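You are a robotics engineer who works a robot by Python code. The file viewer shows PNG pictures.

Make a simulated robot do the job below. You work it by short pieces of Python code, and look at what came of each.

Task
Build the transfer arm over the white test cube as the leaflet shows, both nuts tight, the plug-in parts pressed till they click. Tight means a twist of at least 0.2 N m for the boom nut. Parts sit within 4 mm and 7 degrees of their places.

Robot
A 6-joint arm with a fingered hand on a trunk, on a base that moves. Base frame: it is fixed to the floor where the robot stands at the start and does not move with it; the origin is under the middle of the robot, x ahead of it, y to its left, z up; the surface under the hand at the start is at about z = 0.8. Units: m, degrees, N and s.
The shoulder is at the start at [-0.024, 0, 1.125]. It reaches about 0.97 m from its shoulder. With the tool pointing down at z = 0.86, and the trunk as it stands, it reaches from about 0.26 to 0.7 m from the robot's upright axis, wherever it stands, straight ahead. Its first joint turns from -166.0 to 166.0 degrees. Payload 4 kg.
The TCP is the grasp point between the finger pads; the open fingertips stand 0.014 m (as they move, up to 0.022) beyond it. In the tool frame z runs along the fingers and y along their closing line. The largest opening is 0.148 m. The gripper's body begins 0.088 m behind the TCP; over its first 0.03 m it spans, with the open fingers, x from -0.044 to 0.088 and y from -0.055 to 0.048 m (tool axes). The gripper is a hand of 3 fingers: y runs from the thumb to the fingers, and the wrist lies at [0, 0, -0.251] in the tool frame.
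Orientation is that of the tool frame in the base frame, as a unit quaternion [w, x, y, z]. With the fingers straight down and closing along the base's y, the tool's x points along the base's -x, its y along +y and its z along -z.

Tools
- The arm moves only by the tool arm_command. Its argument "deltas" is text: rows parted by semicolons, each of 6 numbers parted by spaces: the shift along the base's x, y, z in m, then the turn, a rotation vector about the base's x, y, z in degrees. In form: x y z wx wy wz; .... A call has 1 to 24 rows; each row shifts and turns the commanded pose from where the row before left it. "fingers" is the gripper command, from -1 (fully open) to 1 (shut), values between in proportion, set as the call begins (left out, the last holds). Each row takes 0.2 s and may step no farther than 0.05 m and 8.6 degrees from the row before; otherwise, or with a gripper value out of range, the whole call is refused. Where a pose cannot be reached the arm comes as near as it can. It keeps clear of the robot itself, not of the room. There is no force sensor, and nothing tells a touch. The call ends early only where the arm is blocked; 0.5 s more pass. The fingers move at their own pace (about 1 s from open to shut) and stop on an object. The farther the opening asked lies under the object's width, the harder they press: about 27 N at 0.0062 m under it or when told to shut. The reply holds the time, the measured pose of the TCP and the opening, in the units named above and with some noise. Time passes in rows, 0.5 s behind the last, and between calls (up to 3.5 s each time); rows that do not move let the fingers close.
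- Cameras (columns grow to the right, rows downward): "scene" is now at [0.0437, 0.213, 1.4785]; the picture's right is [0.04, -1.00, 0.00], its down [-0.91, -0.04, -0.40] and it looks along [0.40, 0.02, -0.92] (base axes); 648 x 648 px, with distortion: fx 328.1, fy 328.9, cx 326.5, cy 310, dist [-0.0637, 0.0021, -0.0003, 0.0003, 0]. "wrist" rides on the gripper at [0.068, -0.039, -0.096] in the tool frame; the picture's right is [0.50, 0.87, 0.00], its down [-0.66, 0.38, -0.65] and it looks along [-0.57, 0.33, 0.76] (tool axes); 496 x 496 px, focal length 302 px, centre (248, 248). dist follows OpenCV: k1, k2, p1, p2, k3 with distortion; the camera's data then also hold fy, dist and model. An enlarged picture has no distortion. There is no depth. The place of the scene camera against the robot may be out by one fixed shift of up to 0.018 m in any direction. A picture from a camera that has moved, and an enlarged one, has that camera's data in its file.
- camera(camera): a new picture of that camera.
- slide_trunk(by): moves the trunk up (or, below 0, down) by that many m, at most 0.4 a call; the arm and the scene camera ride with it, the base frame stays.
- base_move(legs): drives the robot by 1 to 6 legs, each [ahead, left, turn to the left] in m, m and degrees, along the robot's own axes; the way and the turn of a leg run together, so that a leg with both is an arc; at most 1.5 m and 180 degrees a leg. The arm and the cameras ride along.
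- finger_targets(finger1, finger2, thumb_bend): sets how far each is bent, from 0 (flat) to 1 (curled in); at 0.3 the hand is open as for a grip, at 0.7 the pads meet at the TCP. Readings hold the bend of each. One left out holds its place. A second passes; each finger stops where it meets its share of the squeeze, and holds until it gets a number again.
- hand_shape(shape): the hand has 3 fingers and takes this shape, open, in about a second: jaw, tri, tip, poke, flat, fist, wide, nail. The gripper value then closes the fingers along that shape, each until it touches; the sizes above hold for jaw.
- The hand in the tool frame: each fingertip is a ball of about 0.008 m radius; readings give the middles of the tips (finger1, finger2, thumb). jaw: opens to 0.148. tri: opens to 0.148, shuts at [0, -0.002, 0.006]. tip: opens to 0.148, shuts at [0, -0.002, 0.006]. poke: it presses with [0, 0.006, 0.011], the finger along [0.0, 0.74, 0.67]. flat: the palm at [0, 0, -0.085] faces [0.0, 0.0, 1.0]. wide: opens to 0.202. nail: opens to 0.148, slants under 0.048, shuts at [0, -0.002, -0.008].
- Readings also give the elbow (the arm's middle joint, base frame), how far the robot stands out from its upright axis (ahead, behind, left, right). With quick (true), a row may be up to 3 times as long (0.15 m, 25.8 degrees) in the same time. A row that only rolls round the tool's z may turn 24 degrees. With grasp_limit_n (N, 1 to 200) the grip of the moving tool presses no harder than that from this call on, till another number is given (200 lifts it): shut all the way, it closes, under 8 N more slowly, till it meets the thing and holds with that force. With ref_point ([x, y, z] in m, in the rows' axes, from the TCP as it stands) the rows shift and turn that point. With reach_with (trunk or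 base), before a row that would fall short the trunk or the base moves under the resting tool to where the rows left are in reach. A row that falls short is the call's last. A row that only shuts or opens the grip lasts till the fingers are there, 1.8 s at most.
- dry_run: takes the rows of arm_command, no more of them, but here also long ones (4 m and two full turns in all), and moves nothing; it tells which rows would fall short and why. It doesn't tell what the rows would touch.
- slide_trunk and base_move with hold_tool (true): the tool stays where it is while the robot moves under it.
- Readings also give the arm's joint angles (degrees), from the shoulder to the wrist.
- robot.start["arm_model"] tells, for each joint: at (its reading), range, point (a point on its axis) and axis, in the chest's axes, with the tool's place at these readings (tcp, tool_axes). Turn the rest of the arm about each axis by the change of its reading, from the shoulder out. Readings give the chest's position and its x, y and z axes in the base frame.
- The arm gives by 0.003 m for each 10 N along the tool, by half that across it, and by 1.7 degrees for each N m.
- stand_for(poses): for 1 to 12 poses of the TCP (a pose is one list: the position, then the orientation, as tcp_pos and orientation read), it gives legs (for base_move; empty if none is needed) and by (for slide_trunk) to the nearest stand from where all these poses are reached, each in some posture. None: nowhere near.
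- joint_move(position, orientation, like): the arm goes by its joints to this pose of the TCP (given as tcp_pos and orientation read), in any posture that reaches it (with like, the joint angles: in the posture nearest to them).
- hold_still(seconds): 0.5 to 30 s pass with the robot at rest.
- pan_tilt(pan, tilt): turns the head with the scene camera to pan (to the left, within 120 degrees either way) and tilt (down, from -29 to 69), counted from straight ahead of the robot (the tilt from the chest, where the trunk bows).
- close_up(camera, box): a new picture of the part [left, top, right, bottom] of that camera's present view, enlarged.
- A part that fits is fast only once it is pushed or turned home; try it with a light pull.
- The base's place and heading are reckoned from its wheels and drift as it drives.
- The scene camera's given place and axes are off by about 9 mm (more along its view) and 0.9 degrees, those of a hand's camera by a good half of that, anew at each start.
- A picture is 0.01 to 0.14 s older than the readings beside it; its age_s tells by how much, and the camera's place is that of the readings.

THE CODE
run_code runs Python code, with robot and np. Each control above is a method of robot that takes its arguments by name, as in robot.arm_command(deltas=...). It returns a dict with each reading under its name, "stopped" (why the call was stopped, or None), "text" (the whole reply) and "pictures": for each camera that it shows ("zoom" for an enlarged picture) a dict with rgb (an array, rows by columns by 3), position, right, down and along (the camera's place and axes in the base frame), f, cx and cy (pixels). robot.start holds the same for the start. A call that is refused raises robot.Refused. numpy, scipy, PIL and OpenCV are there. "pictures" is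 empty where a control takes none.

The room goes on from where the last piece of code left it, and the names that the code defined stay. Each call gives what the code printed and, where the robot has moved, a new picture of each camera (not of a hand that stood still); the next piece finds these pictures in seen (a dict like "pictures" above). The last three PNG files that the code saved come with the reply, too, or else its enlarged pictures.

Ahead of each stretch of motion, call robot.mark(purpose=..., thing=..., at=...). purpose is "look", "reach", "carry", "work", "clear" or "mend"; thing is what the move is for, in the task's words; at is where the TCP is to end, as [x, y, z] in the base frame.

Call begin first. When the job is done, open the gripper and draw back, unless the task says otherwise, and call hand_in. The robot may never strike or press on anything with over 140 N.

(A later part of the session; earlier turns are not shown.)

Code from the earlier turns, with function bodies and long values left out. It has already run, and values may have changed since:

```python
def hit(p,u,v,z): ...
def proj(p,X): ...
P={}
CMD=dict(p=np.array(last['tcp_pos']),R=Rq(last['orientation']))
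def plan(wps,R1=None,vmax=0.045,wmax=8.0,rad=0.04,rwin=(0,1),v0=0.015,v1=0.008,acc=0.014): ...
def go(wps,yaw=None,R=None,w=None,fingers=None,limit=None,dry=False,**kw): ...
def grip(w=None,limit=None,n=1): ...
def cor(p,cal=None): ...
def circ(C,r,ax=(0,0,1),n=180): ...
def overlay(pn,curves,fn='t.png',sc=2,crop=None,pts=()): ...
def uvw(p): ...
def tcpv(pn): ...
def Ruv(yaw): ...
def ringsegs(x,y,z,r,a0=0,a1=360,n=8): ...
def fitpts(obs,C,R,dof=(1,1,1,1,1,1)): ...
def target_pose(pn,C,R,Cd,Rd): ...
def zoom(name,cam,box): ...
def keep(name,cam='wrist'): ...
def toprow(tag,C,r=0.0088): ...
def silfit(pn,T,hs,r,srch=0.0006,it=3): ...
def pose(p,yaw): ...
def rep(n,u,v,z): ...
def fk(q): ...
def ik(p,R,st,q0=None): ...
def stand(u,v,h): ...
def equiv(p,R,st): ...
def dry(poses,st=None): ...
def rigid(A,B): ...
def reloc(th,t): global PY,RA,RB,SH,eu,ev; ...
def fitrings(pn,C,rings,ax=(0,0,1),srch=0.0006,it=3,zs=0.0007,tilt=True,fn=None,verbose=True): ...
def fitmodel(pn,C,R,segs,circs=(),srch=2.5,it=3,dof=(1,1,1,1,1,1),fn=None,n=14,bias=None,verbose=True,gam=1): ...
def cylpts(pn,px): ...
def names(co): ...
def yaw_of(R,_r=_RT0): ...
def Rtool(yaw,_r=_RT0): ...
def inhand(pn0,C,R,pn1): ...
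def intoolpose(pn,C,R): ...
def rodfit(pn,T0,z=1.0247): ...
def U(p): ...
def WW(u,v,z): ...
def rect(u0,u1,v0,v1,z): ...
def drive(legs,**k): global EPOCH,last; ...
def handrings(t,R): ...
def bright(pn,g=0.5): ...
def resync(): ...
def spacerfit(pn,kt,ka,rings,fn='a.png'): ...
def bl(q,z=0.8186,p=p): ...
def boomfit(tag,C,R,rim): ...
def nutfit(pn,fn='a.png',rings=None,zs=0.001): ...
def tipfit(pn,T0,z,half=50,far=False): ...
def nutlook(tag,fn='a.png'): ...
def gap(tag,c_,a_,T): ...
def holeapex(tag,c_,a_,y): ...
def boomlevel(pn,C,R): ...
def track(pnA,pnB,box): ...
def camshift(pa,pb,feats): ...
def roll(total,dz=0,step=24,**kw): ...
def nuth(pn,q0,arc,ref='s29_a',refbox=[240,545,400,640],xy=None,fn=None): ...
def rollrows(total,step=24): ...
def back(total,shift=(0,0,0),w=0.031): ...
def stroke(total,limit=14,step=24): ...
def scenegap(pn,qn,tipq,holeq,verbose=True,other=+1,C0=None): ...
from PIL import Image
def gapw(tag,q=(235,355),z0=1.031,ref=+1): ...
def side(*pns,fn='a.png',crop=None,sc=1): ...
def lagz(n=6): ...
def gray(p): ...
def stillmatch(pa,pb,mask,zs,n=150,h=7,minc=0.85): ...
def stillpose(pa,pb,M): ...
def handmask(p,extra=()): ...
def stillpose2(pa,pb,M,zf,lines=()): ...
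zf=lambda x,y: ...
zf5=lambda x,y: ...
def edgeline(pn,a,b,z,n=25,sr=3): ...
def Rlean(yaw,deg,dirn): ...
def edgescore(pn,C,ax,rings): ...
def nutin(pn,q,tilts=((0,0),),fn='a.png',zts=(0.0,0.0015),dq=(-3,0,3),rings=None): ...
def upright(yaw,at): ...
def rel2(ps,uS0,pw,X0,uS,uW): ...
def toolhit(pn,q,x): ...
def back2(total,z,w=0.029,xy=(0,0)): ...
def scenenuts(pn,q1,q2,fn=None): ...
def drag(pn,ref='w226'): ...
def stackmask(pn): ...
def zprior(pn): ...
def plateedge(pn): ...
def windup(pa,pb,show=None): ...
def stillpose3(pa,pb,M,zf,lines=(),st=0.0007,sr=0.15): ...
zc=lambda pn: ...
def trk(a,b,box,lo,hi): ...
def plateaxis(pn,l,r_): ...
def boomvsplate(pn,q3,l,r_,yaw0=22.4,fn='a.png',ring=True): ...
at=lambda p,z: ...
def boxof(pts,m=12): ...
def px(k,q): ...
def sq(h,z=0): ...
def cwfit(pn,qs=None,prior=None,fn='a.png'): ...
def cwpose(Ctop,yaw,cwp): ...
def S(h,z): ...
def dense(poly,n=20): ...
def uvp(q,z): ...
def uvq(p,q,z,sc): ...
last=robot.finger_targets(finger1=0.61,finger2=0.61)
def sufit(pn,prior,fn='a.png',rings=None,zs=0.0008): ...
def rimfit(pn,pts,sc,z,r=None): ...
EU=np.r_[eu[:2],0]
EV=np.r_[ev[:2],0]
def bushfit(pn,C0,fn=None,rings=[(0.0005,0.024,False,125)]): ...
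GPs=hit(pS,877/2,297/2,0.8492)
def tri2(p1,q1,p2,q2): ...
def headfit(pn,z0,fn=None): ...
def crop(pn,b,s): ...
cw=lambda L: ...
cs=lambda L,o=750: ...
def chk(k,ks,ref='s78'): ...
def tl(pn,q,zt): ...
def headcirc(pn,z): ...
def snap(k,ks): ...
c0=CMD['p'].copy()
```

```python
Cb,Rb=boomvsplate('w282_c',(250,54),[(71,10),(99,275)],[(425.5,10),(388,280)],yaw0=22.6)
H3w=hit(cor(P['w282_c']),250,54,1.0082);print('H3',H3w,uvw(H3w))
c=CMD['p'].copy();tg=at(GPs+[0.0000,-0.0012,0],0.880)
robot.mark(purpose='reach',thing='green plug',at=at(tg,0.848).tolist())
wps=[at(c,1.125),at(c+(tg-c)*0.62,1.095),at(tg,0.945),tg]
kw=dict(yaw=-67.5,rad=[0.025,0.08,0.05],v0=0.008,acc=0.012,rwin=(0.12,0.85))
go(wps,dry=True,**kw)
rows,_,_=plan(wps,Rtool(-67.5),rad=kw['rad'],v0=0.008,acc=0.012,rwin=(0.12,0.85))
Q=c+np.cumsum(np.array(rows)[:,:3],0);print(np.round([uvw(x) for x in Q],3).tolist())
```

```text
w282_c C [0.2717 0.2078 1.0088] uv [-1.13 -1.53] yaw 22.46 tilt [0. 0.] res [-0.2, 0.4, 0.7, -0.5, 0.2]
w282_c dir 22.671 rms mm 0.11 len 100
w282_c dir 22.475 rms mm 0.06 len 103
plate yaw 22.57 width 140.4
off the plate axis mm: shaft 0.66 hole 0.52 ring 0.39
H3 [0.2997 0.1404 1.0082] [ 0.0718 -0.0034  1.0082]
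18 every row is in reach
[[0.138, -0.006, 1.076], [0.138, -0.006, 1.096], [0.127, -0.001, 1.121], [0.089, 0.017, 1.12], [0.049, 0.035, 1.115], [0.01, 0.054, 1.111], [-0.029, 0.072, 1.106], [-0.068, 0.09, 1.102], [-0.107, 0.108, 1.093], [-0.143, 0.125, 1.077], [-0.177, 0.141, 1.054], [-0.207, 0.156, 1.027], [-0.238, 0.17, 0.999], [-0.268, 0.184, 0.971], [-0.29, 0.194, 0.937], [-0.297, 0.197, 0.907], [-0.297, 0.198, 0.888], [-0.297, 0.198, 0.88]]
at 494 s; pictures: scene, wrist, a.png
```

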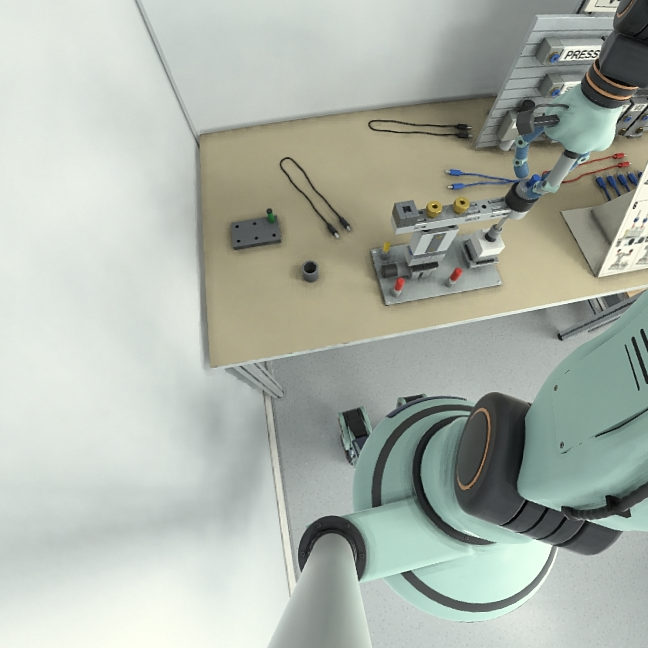

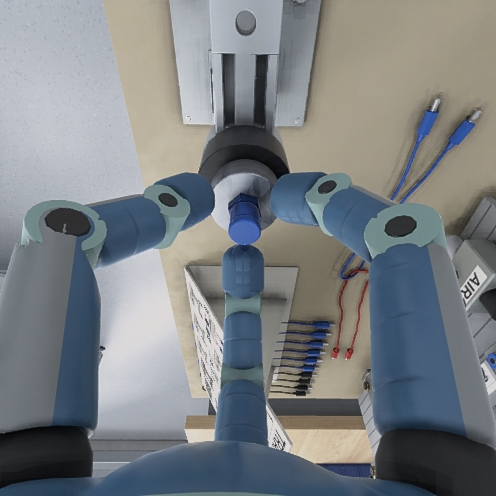

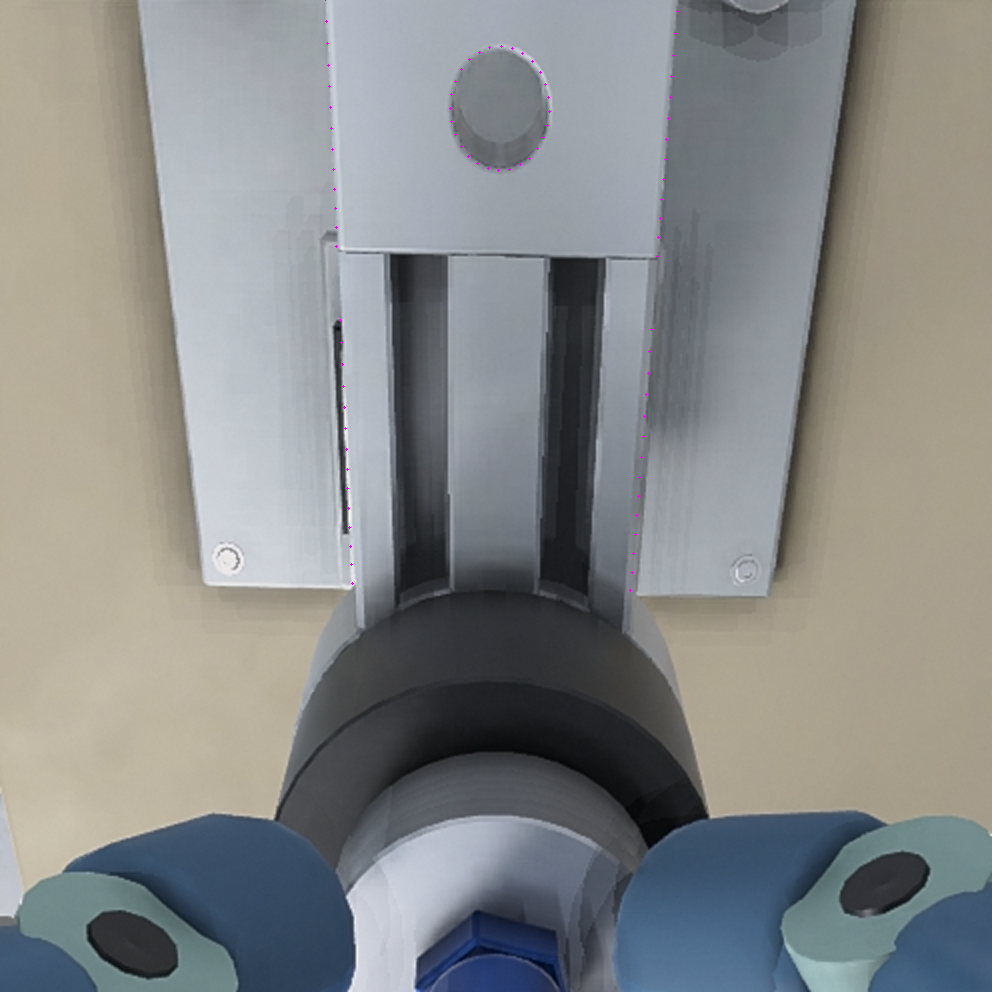

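```python
go(wps,**kw)
zoom('w283_a','wrist',[195,120,295,220]);side('w283_a',fn='a.png',sc=2)
zoom('s86_a','scene',[230,170,310,250]);side('s86_a',fn='b.png',sc=1.5)
```

```text
tcp [0.3343 0.5598 0.878 ] err mm [ 1.   0.2 -2. ] yaw -67.73 tilt [-0.1   0.06] roterr [ 0.06  0.1  -0.23] w 0.0302 stopped None
at 498 s; pictures: scene, wrist, a.png, b.png
```

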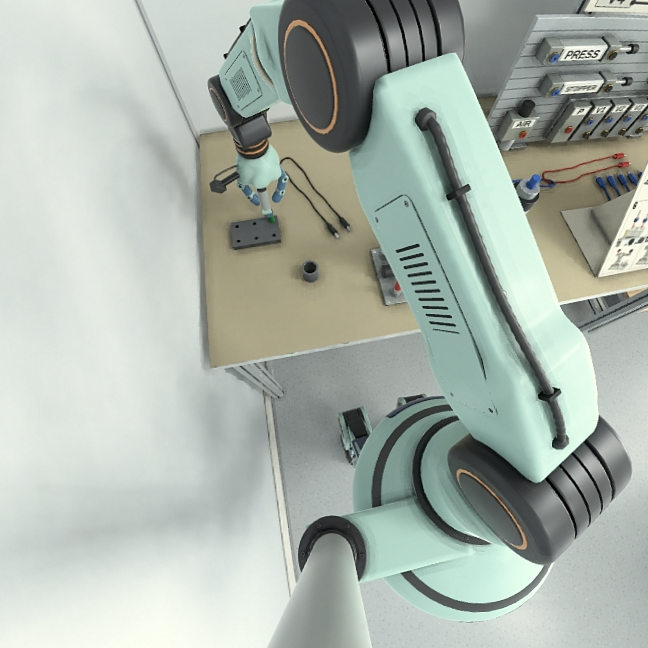

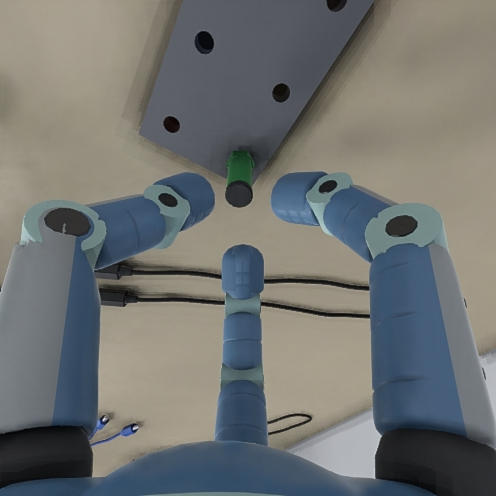

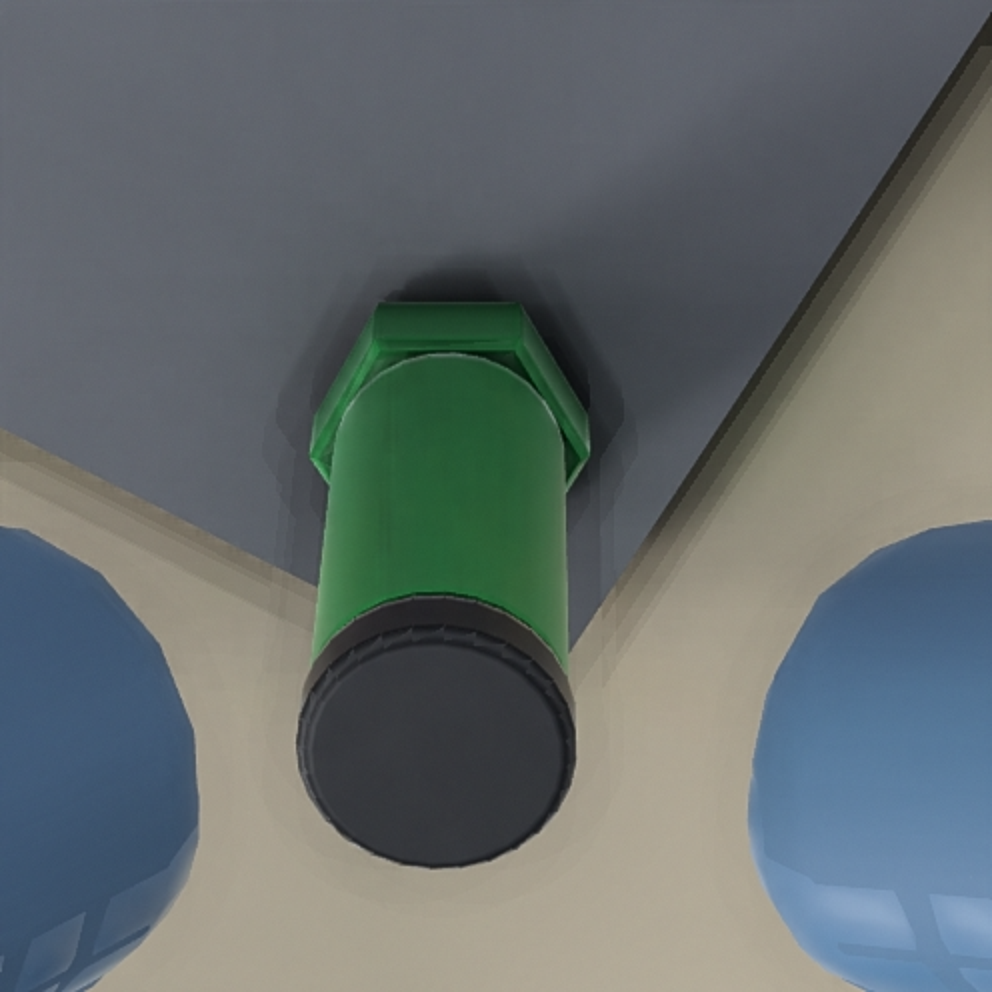

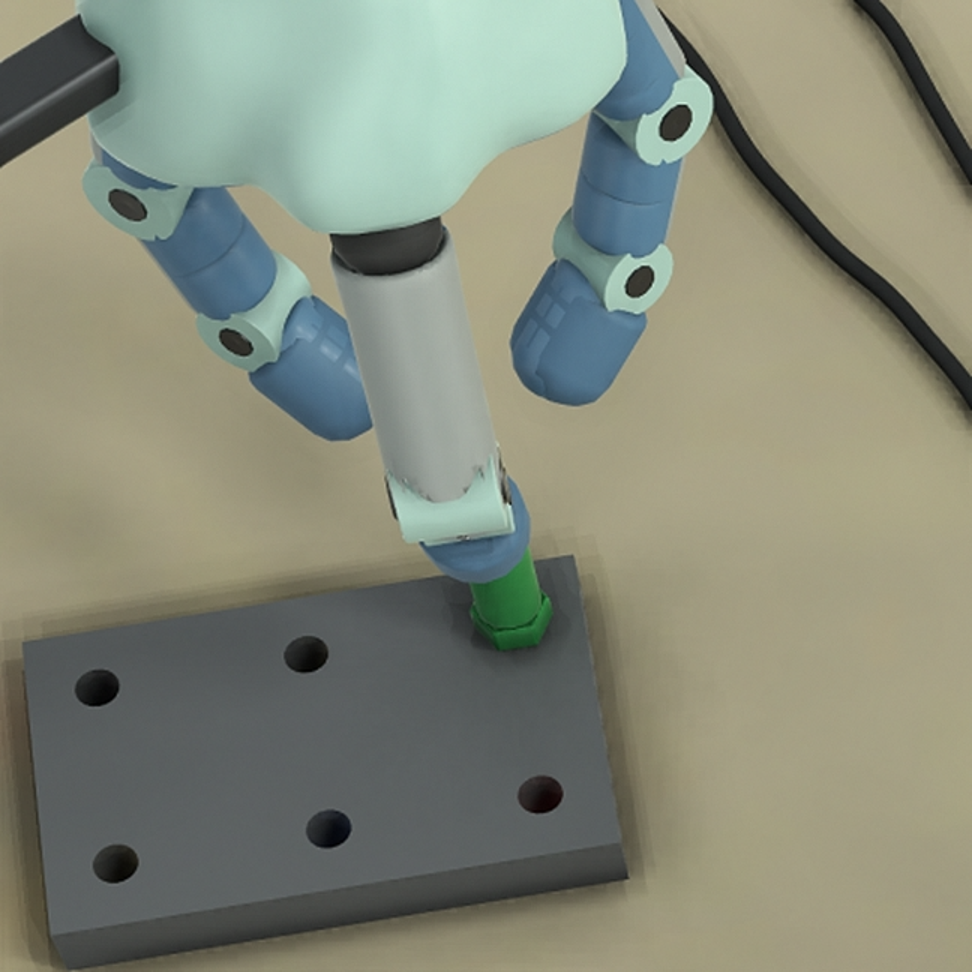

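```python
pn='w283_a';T=tcpv(pn);print(T,np.round((T-CMD['p'])*1e3,2))
for z in (0.8105,0.8115,0.8125):
    zt=T[2]-z;a=tl(pn,(378/2,303/2),zt);b=tl(pn,(522/2,303/2),zt);l_=tl(pn,(310/2,455/2),zt-0.0042);r_=tl(pn,(591/2,455/2),zt-0.0042);print(z,'hex centre',(a+b)/2-[7,0],'edge',round(float(np.linalg.norm(a-b)),2),'corners',round(float(np.linalg.norm(l_-r_)),2),(l_+r_)/2)
for z in (0.848,0.849,0.850,0.851):
    zt=T[2]-z;a=tl(pn,(297/2,745/2),zt+0.0007);b=tl(pn,(577/2,745/2),zt+0.0007);print(z,'top',tl(pn,(437/2,756/2),zt),'dia',round(float(np.linalg.norm(a-b)),2))
print(tri2(cor(P[pn]),(437/2,756/2),cor(P['s63_pl']),(877/2,297/2)))
```

```text
[0.3337 0.5598 0.8791] [ 0.45  0.19 -0.89]
0.8105 hex centre [-0.285 -2.075] edge 8.31 corners 16.38 [-0.655 -2.07 ]
0.8115 hex centre [ 0.15  -2.045] edge 8.27 corners 16.28 [-0.165 -2.04 ]
0.8125 hex centre [ 0.585 -2.015] edge 8.21 corners 16.18 [ 0.325 -2.02 ]
0.848 top [-0.47 -2.05] dia 14.01
0.849 top [ 0.15 -2.02] dia 13.9
0.85 top [ 0.76 -1.98] dia 13.79
0.851 top [ 1.38 -1.95] dia 13.68
(array([0.3309, 0.5596, 0.8522]), array([0.331 , 0.5596, 0.8523]))
at 498 s; pictures: none, as the robot has not moved
```

```python
Rt=P[pn]['Rt'];ea=Rt.apply([0.866,-0.5,0]);eb=Rt.apply([0.5,0.866,0])
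tg=CMD['p']+0.0001*ea-0.0026*eb;tg[2]=0.848+0.0009
go([tg+[0,0,0.012],tg],vmax=0.01,v0=0.008,v1=0.003,acc=0.003,rad=0.005,w=0.024)
grip(limit=18)
zoom('w284_a','wrist',[195,160,295,260])
robot.mark(purpose='carry',thing='green plug',at=at(H3w,1.046).tolist())
c=CMD['p'].copy()
go([c+[0,0,0.03]],vmax=0.008,v0=0.003,acc=0.002,v1=0.008)
print(last['fingertips'])
zoom('w285_a','wrist',[195,140,295,240]);zoom('w285_b','wrist',[195,160,295,260]);side('w284_a','w285_b',fn='a.png',sc=1.5);side('w285_a',fn='b.png',sc=2)
```

```text
tcp [0.3321 0.5575 0.8474] err mm [ 0.5 -0.1 -1.5] yaw -67.73 tilt [0.06 0.1 ] roterr [ 0.1  -0.06 -0.23] w 0.0244 stopped None
tcp [0.3321 0.5576 0.8476] err mm [ 0.5  0.  -1.3] yaw -67.73 tilt [0.06 0.1 ] roterr [ 0.1  -0.06 -0.23] w 0.009 stopped None
tips [[0.011, 0.0067, 0.0046], [-0.0106, 0.0053, 0.0043], [-0.0001, -0.0109, 0.0059]] bend [0.68, 0.69, 0.68]
tcp [0.3343 0.5573 0.8769] err mm [ 2.7 -0.3 -2. ] yaw -67.73 tilt [0.03 0.25] roterr [ 0.25 -0.03 -0.23] w 0.0093 stopped None
[[0.011, 0.0067, 0.0046], [-0.0106, 0.0053, 0.0043], [-0.0001, -0.0109, 0.0059]]
at 502 s; pictures: scene, wrist, a.png, b.png
```

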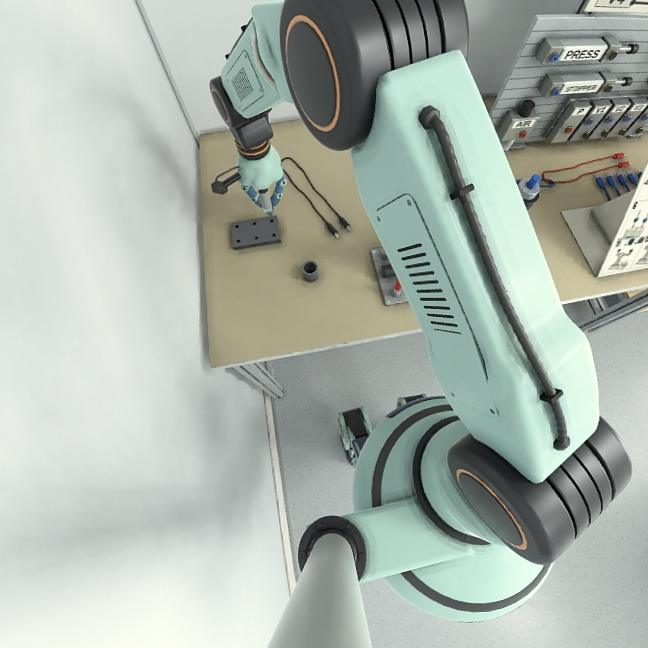

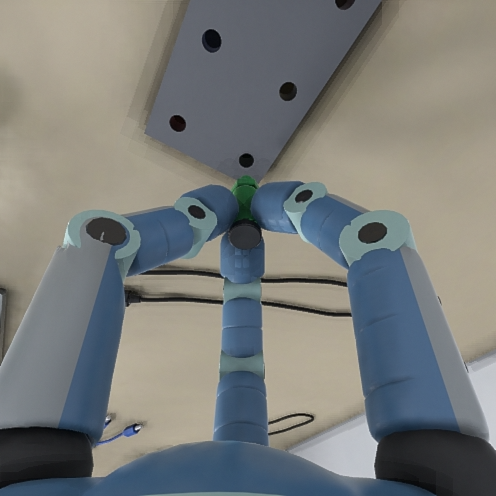

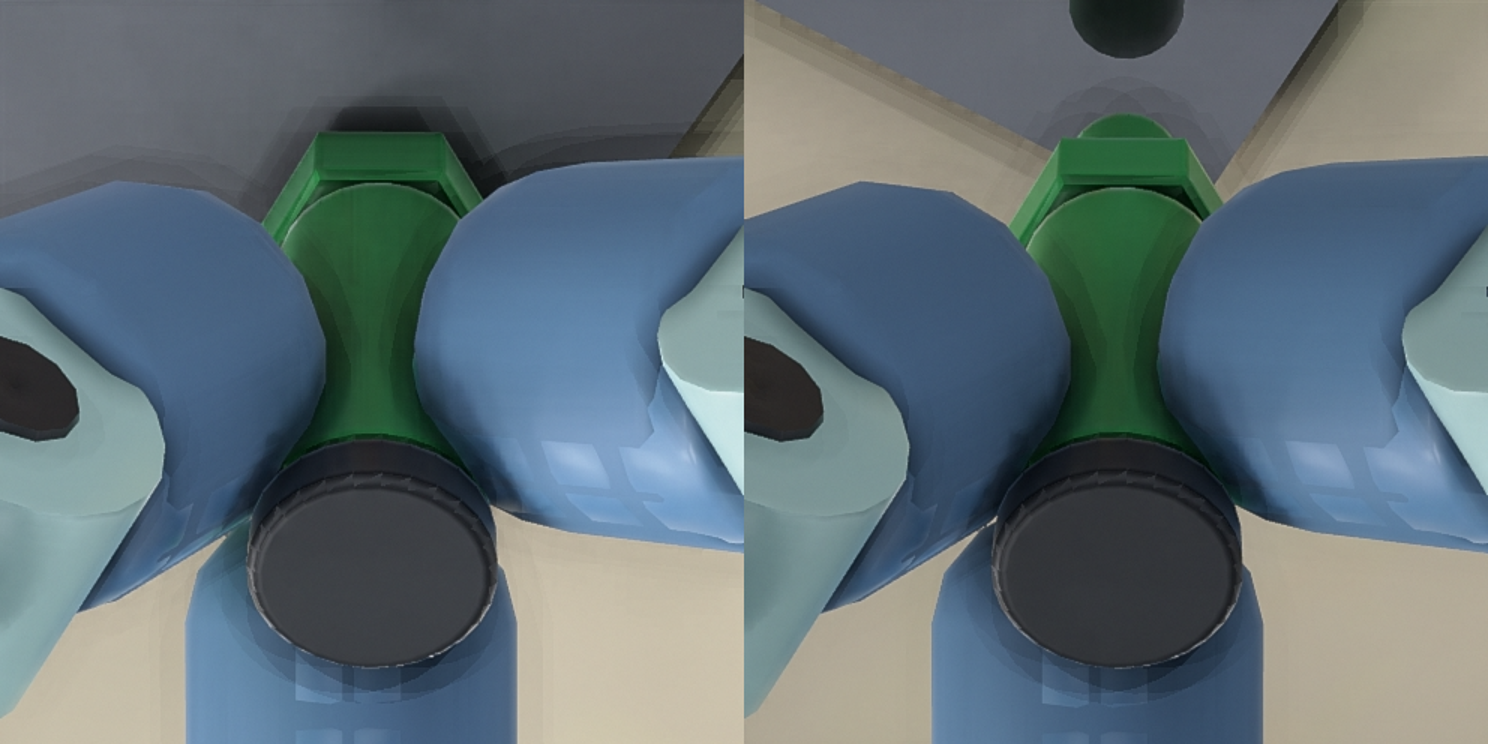

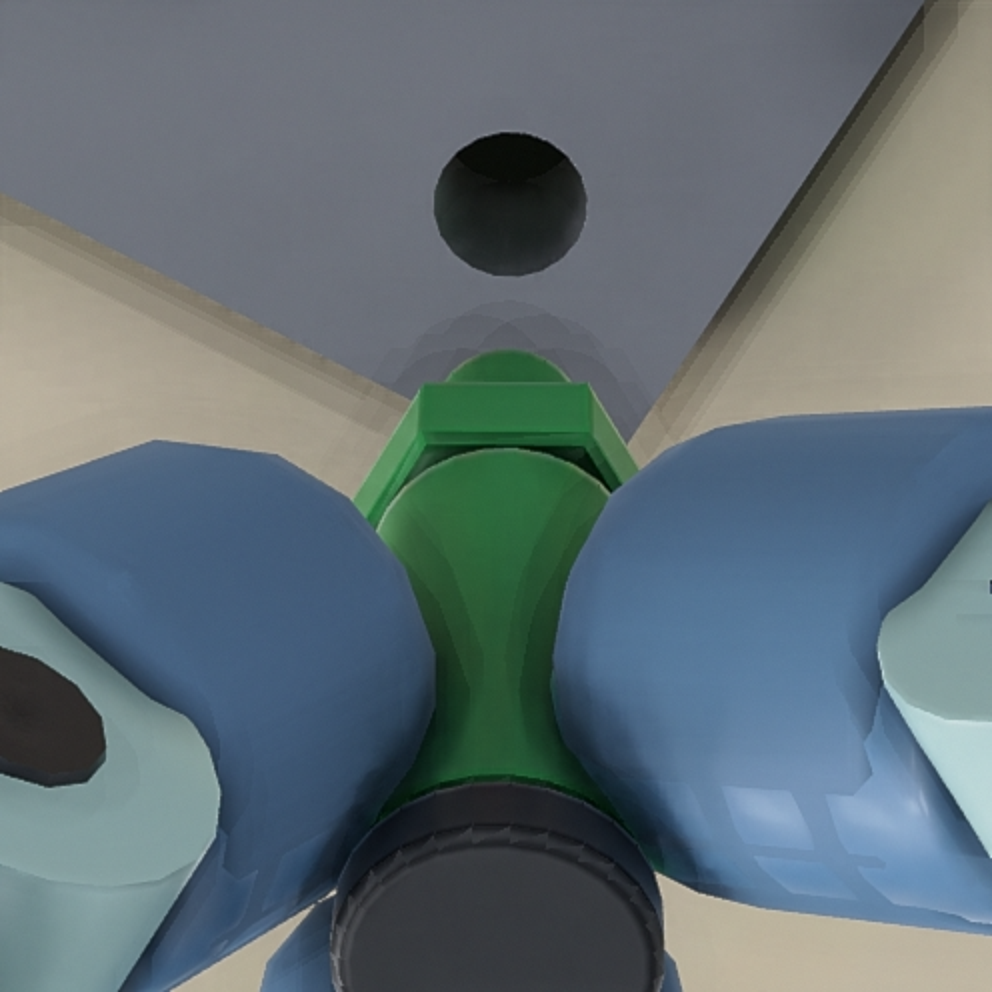

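```python
for zt in (-0.002,-0.0013,-0.0005):
    print(zt,'in holder: top',tl('w284_a',(373/1.5,576/1.5),zt),'hex',tl('w284_a',(380/1.5,132/1.5),zt+0.0375)-[7,0],
      '| now: top',tl('w285_b',(374/1.5,577/1.5),zt),'hex',tl('w285_b',(380/1.5,138/1.5),zt+0.0375)-[7,0],'tip',tl('w285_b',(380/1.5,114/1.5),zt+0.047)-[4,0],
      'dia',round(float(np.linalg.norm(tl('w285_b',(248/1.5,565/1.5),zt+0.0007)-tl('w285_b',(499/1.5,565/1.5),zt+0.0007))),2))
print('hole',tl('w285_a',(510/2,204/2),tcpv('w285_a')[2]-0.8115),tcpv('w284_a'),tcpv('w285_a'))
```

```text
-0.002 in holder: top [0.31 1.26] hex [0.29 1.42] | now: top [0.24 1.31] hex [-0.15  1.42] tip [-0.42  1.34] dia 13.9
-0.0013 in holder: top [-0.26  1.25] hex [-0.09  1.41] | now: top [-0.33  1.3 ] hex [-0.53  1.41] tip [-0.79  1.34] dia 14.01
-0.0005 in holder: top [-0.92  1.24] hex [-0.52  1.41] | now: top [-0.99  1.29] hex [-0.96  1.41] tip [-1.21  1.33] dia 14.12
hole [1.5  1.39] [0.3319 0.5578 0.8482] [0.3327 0.5576 0.8783]
at 502 s; pictures: none, as the robot has not moved
```

```python
A_=np.array([0.866,-0.5,0]);B_=np.array([0.5,0.866,0])
tipg=-0.0002*A_+0.00135*B_+[0,0,0.0459];axg=0.007*A_+[0,0,-1.];axg/=np.linalg.norm(axg)
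R_=upright(-67.5,axg);tg=at(H3w,1.0087+0.008)-R_.apply(tipg)-np.array([0.0005,-0.0002,-0.001])
c=CMD['p'].copy()
wps=[at(c,0.945),at(tg+(c-tg)*0.6,1.105),at(tg,1.112),tg]
kw=dict(R=R_,rad=[0.05,0.08,0.03],v0=0.012,acc=0.011,v1=0.005,rwin=(0.1,0.9))
go(wps,dry=True,**kw)
rows,_,_=plan(wps,R_,rad=kw['rad'],v0=0.012,acc=0.011,v1=0.005,rwin=(0.1,0.9))
Q=c+np.cumsum(np.array(rows)[:,:3],0);print(np.round([uvw(x) for x in Q],3).tolist())
```

```text
17 every row is in reach
[[-0.296, 0.195, 0.89], [-0.295, 0.195, 0.912], [-0.288, 0.191, 0.943], [-0.266, 0.179, 0.978], [-0.239, 0.164, 1.007], [-0.212, 0.15, 1.037], [-0.184, 0.134, 1.065], [-0.152, 0.117, 1.088], [-0.117, 0.098, 1.102], [-0.08, 0.078, 1.107], [-0.042, 0.057, 1.108], [-0.005, 0.037, 1.11], [0.033, 0.017, 1.111], [0.064, -0.0, 1.106], [0.072, -0.005, 1.084], [0.072, -0.005, 1.068], [0.072, -0.005, 1.064]]
at 502 s; pictures: scene, wrist
```

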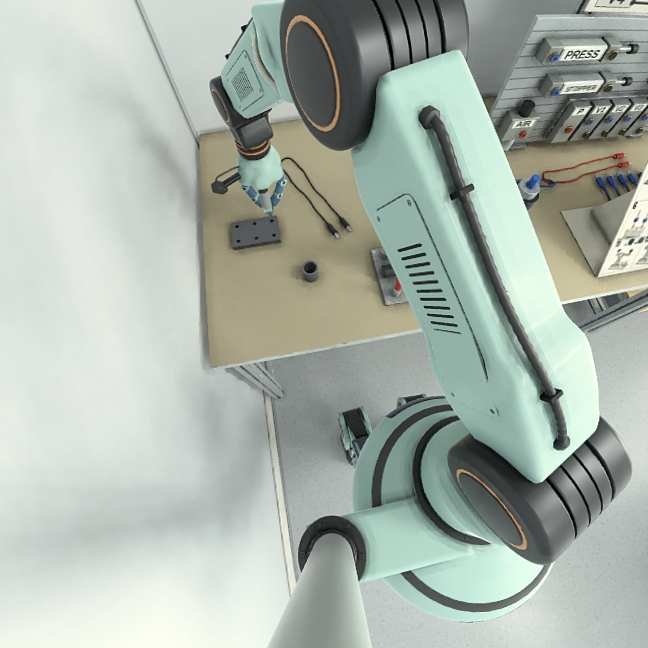

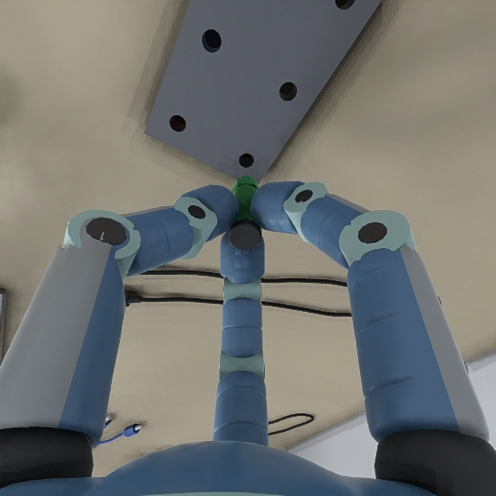

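```python
go(wps,**kw)
zoom('w286_a','wrist',[195,120,295,220]);zoom('w286_b','wrist',[195,160,295,260]);side('w286_a',fn='a.png',sc=2)
qg=proj(cor(keep('s87','scene')),at(H3w,1.02)[None])[0];BG=[int(v) for v in np.r_[qg-27,qg+27]]
zoom('s87_a','scene',BG);side('s87_a',fn='b.png',sc=1.5)
zoom('s87_b','scene',[430,130,570,270]);side('s87_b',fn='c.png',sc=1.5)
print('in hand',track('w285_b','w286_b',(170,290,330,450)),track('w285_b','w286_b',(205,85,305,135)),last['fingertips'])
```

```text
tcp [0.3005 0.1392 1.0597] err mm [ 2.  -0.2 -3.9] yaw -67.67 tilt [-0.44  0.16] roterr [-0.09  0.13 -0.17] w 0.0092 stopped None
in hand (np.float64(1.29), np.float64(2.16)) (np.float64(0.72), np.float64(0.58)) [[0.0107, 0.006, 0.0049], [-0.0093, 0.0059, 0.0044], [-0.0001, -0.0109, 0.0059]]
at 506 s; pictures: scene, wrist, a.png, b.png, c.png
```

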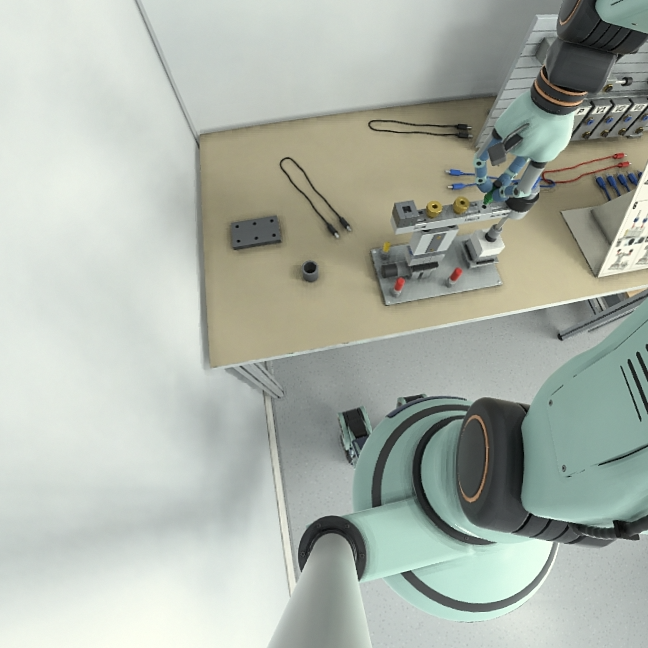

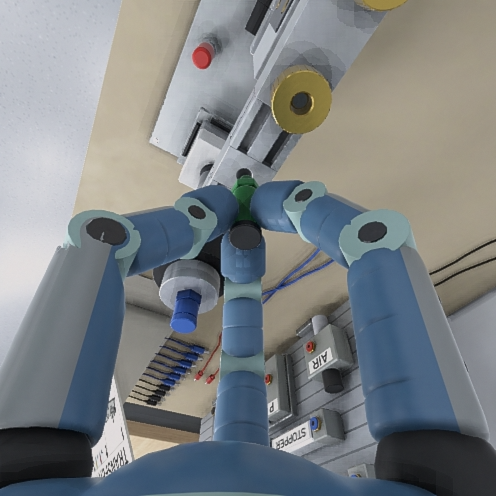

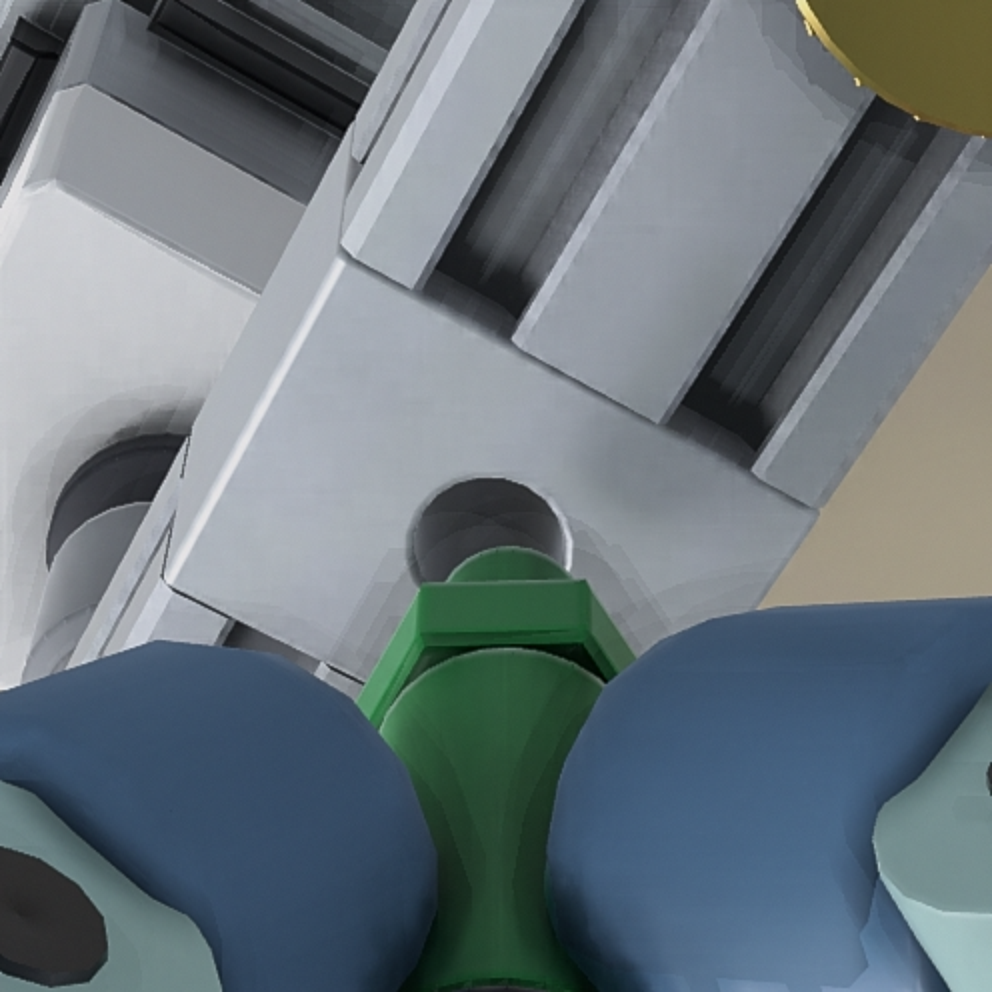

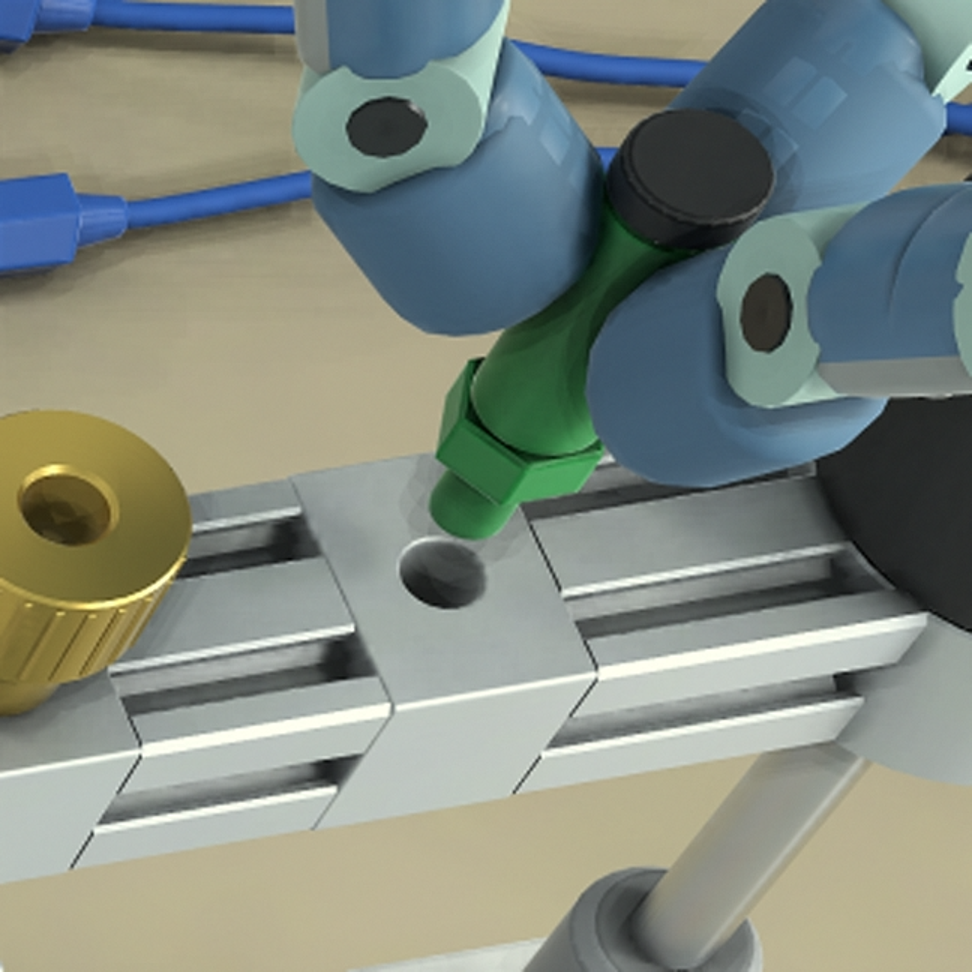

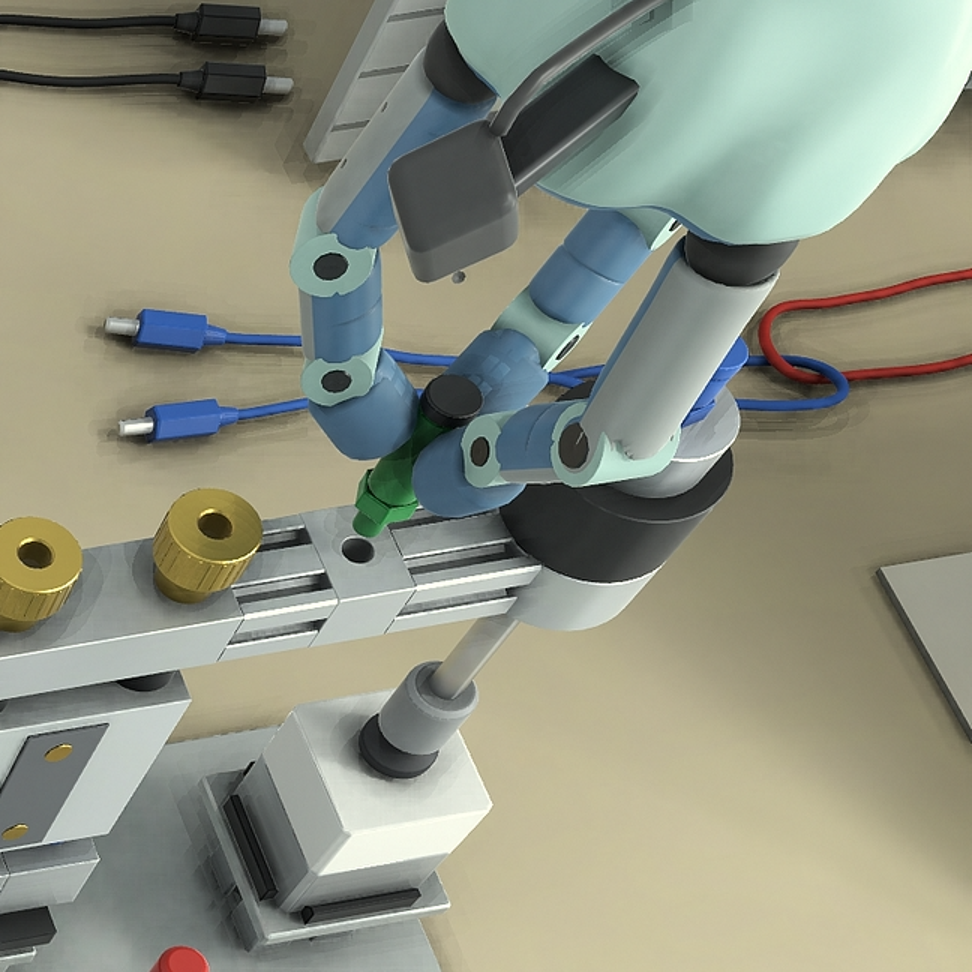

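```python
def ringuv(pn,C0,r,half,far=False,srch=0.0005,fn=None):
    c,_=fitrings(pn,C0,[(0,r,far,half)],tilt=False,zs=1e-6,srch=srch,it=4,verbose=False,fn=fn);return c
def offs(pw,ps,qh_w,qt_w,qh_s,qt_s,zs):
    hw=ringuv(pw,hit(cor(P[pw]),*qh_w,1.0083),0.0042,70);hs=ringuv(ps,hit(cor(P[ps]),*qh_s,1.0087),0.0045,85)
    print('hole wrist',np.round(uvw(hw)*1e3,2),'scene',np.round(uvw(hs)*1e3,2));out=[]
    for z in zs:
        tw=ringuv(pw,hit(cor(P[pw]),*qt_w,z),0.004,50);ts=ringuv(ps,hit(cor(P[ps]),*qt_s,z),0.004,80)
        print(z,'tip-hole wrist',np.round((uvw(tw)-uvw(hw))[:2]*1e3,2),'scene',np.round((uvw(ts)-uvw(hs))[:2]*1e3,2));out=(tw,ts)
    overlay(pw,[circ(hw,0.0042),circ(out[0],0.004)],'a.png');overlay(ps,[circ(hs,0.0045),circ(out[1],0.004)],'b.png')
offs('w286_a','s87_a',(490/2,545/2),(509/2,613/2),(443/1.5,571/1.5),(470/1.5,506/1.5),(1.0155,1.0165,1.0175,1.0185))
T=tcpv('w286_a');print('T',T,'tip edge z by hand',T[2]-0.0448)
p=cor(P['w286_a'])
for z in (1.0077,1.0087,1.0097):print(z,'block width',np.linalg.norm(hit(p,338/2,254/2,z-0.0005)-hit(p,820/2,510/2,z-0.0003)))
```

```text
hole wrist [  73.02   -3.81 1008.3 ] scene [  72.34   -2.58 1008.7 ]
1.0155 tip-hole wrist [-0.36  1.14] scene [0.44 2.39]
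1.0165 tip-hole wrist [-0.81  0.9 ] scene [-0.31  1.68]
1.0175 tip-hole wrist [-1.33  0.72] scene [-1.08  1.02]
1.0185 tip-hole wrist [-1.8   0.49] scene [-1.92  0.46]
T [0.2992 0.1394 1.0623] tip edge z by hand 1.0174535867122647
1.0077 block width 0.02992114093530829
1.0087 block width 0.029725989065718675
1.0097 block width 0.029530837262897267
at 506 s; pictures: a.png, b.png
```

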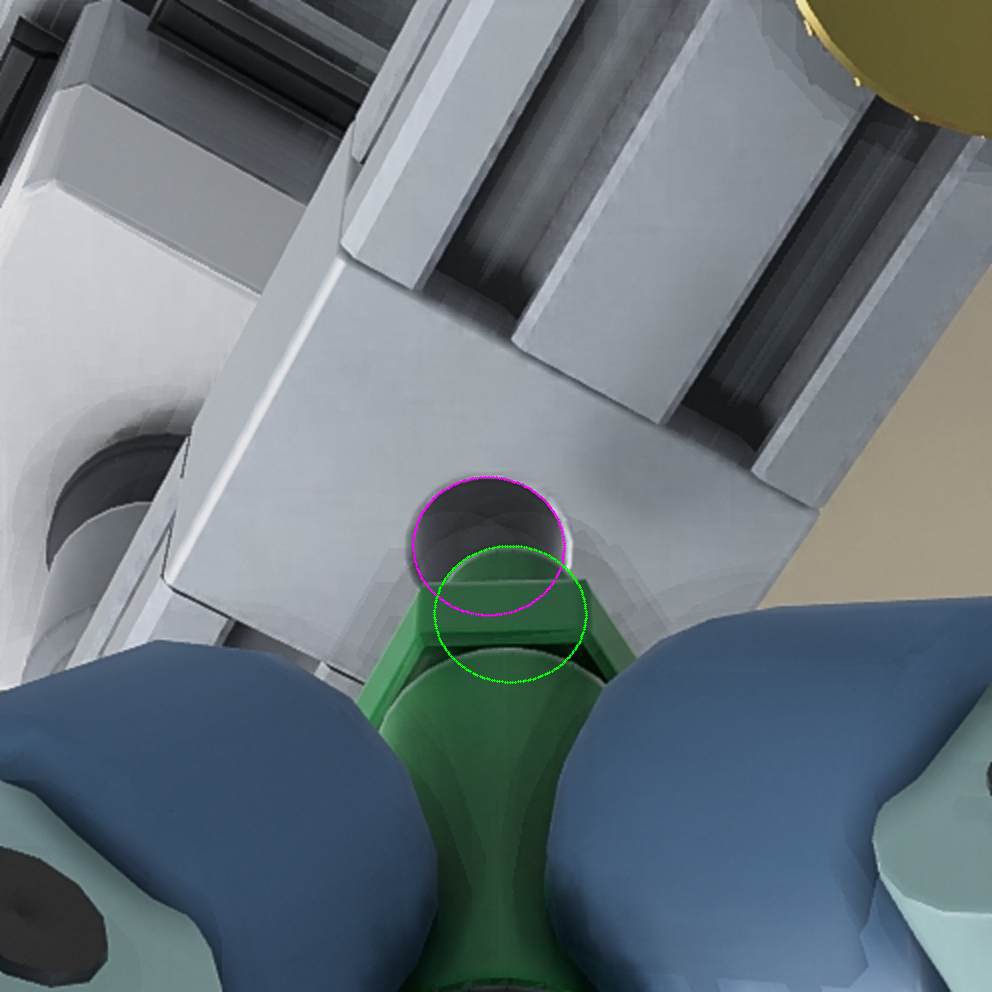

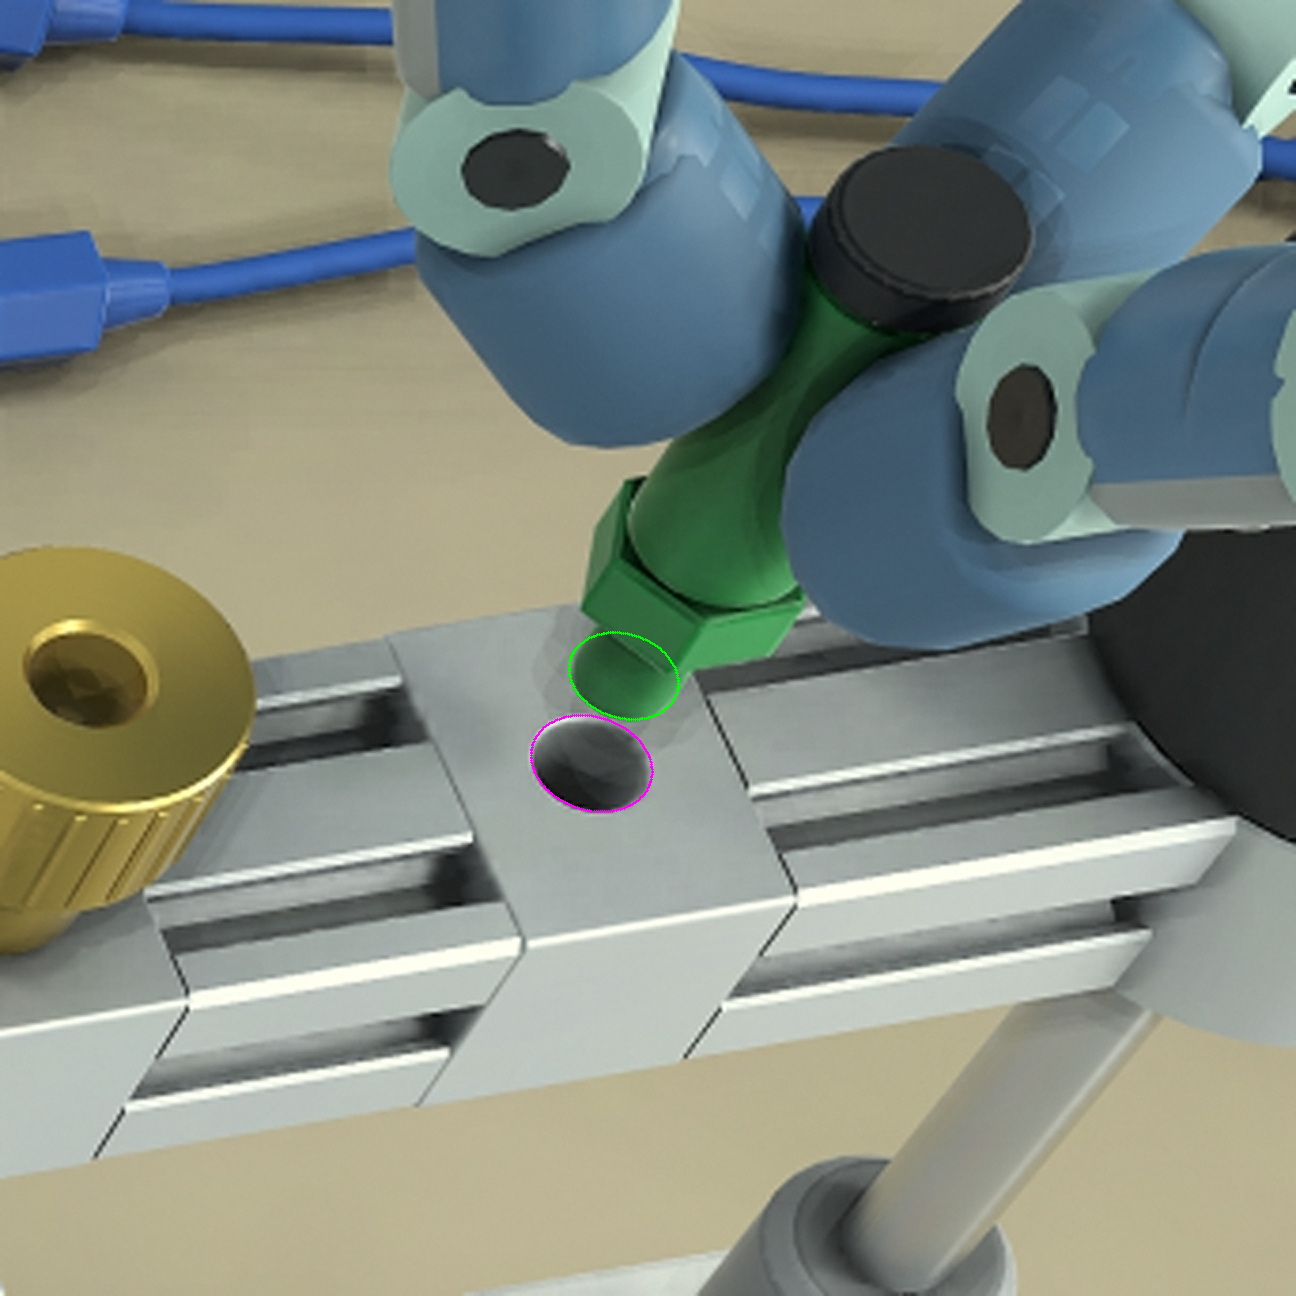

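```python
c=CMD['p']+0.0016*EU-0.0006*EV
go([c-[0,0,0.004],c-[0,0,0.0075]],vmax=0.003,v0=0.003,v1=0.0015,rad=0.001)
zoom('w287_a','wrist',[195,120,295,220]);zoom('s88_a','scene',BG)
offs('w287_a','s88_a',(509/2,600/2),(509/2,613/2),(443/1.5,571/1.5),(451/1.5,560/1.5),(1.0095,1.0105,1.0115,1.0105))
print(tcpv('w287_a')[2]-0.0448)
A=np.hstack([crop('w287_a',(195,240,315,360),6),crop('s88_a',(235,310,355,430),6)]);Image.fromarray((255*(A/255.)**0.8).astype(np.uint8)).save('c.png')
```

```text
tcp [0.2989 0.1376 1.0542] err mm [ 0.3 -0.1 -1.9] yaw -67.67 tilt [-0.44  0.16] roterr [-0.09  0.13 -0.17] w 0.0098 stopped None
hole wrist [  73.56   -4.   1008.3 ] scene [  72.36   -2.77 1008.7 ]
1.0095 tip-hole wrist [-0.14 -0.02] scene [0.96 0.94]
1.0105 tip-hole wrist [-0.59 -0.25] scene [0.23 0.28]
1.0115 tip-hole wrist [-1.03 -0.68] scene [-0.19 -0.04]
1.0105 tip-hole wrist [-0.59 -0.25] scene [0.23 0.28]
1.0103654857612208
at 507 s; pictures: scene, wrist, a.png, b.png, c.png
```

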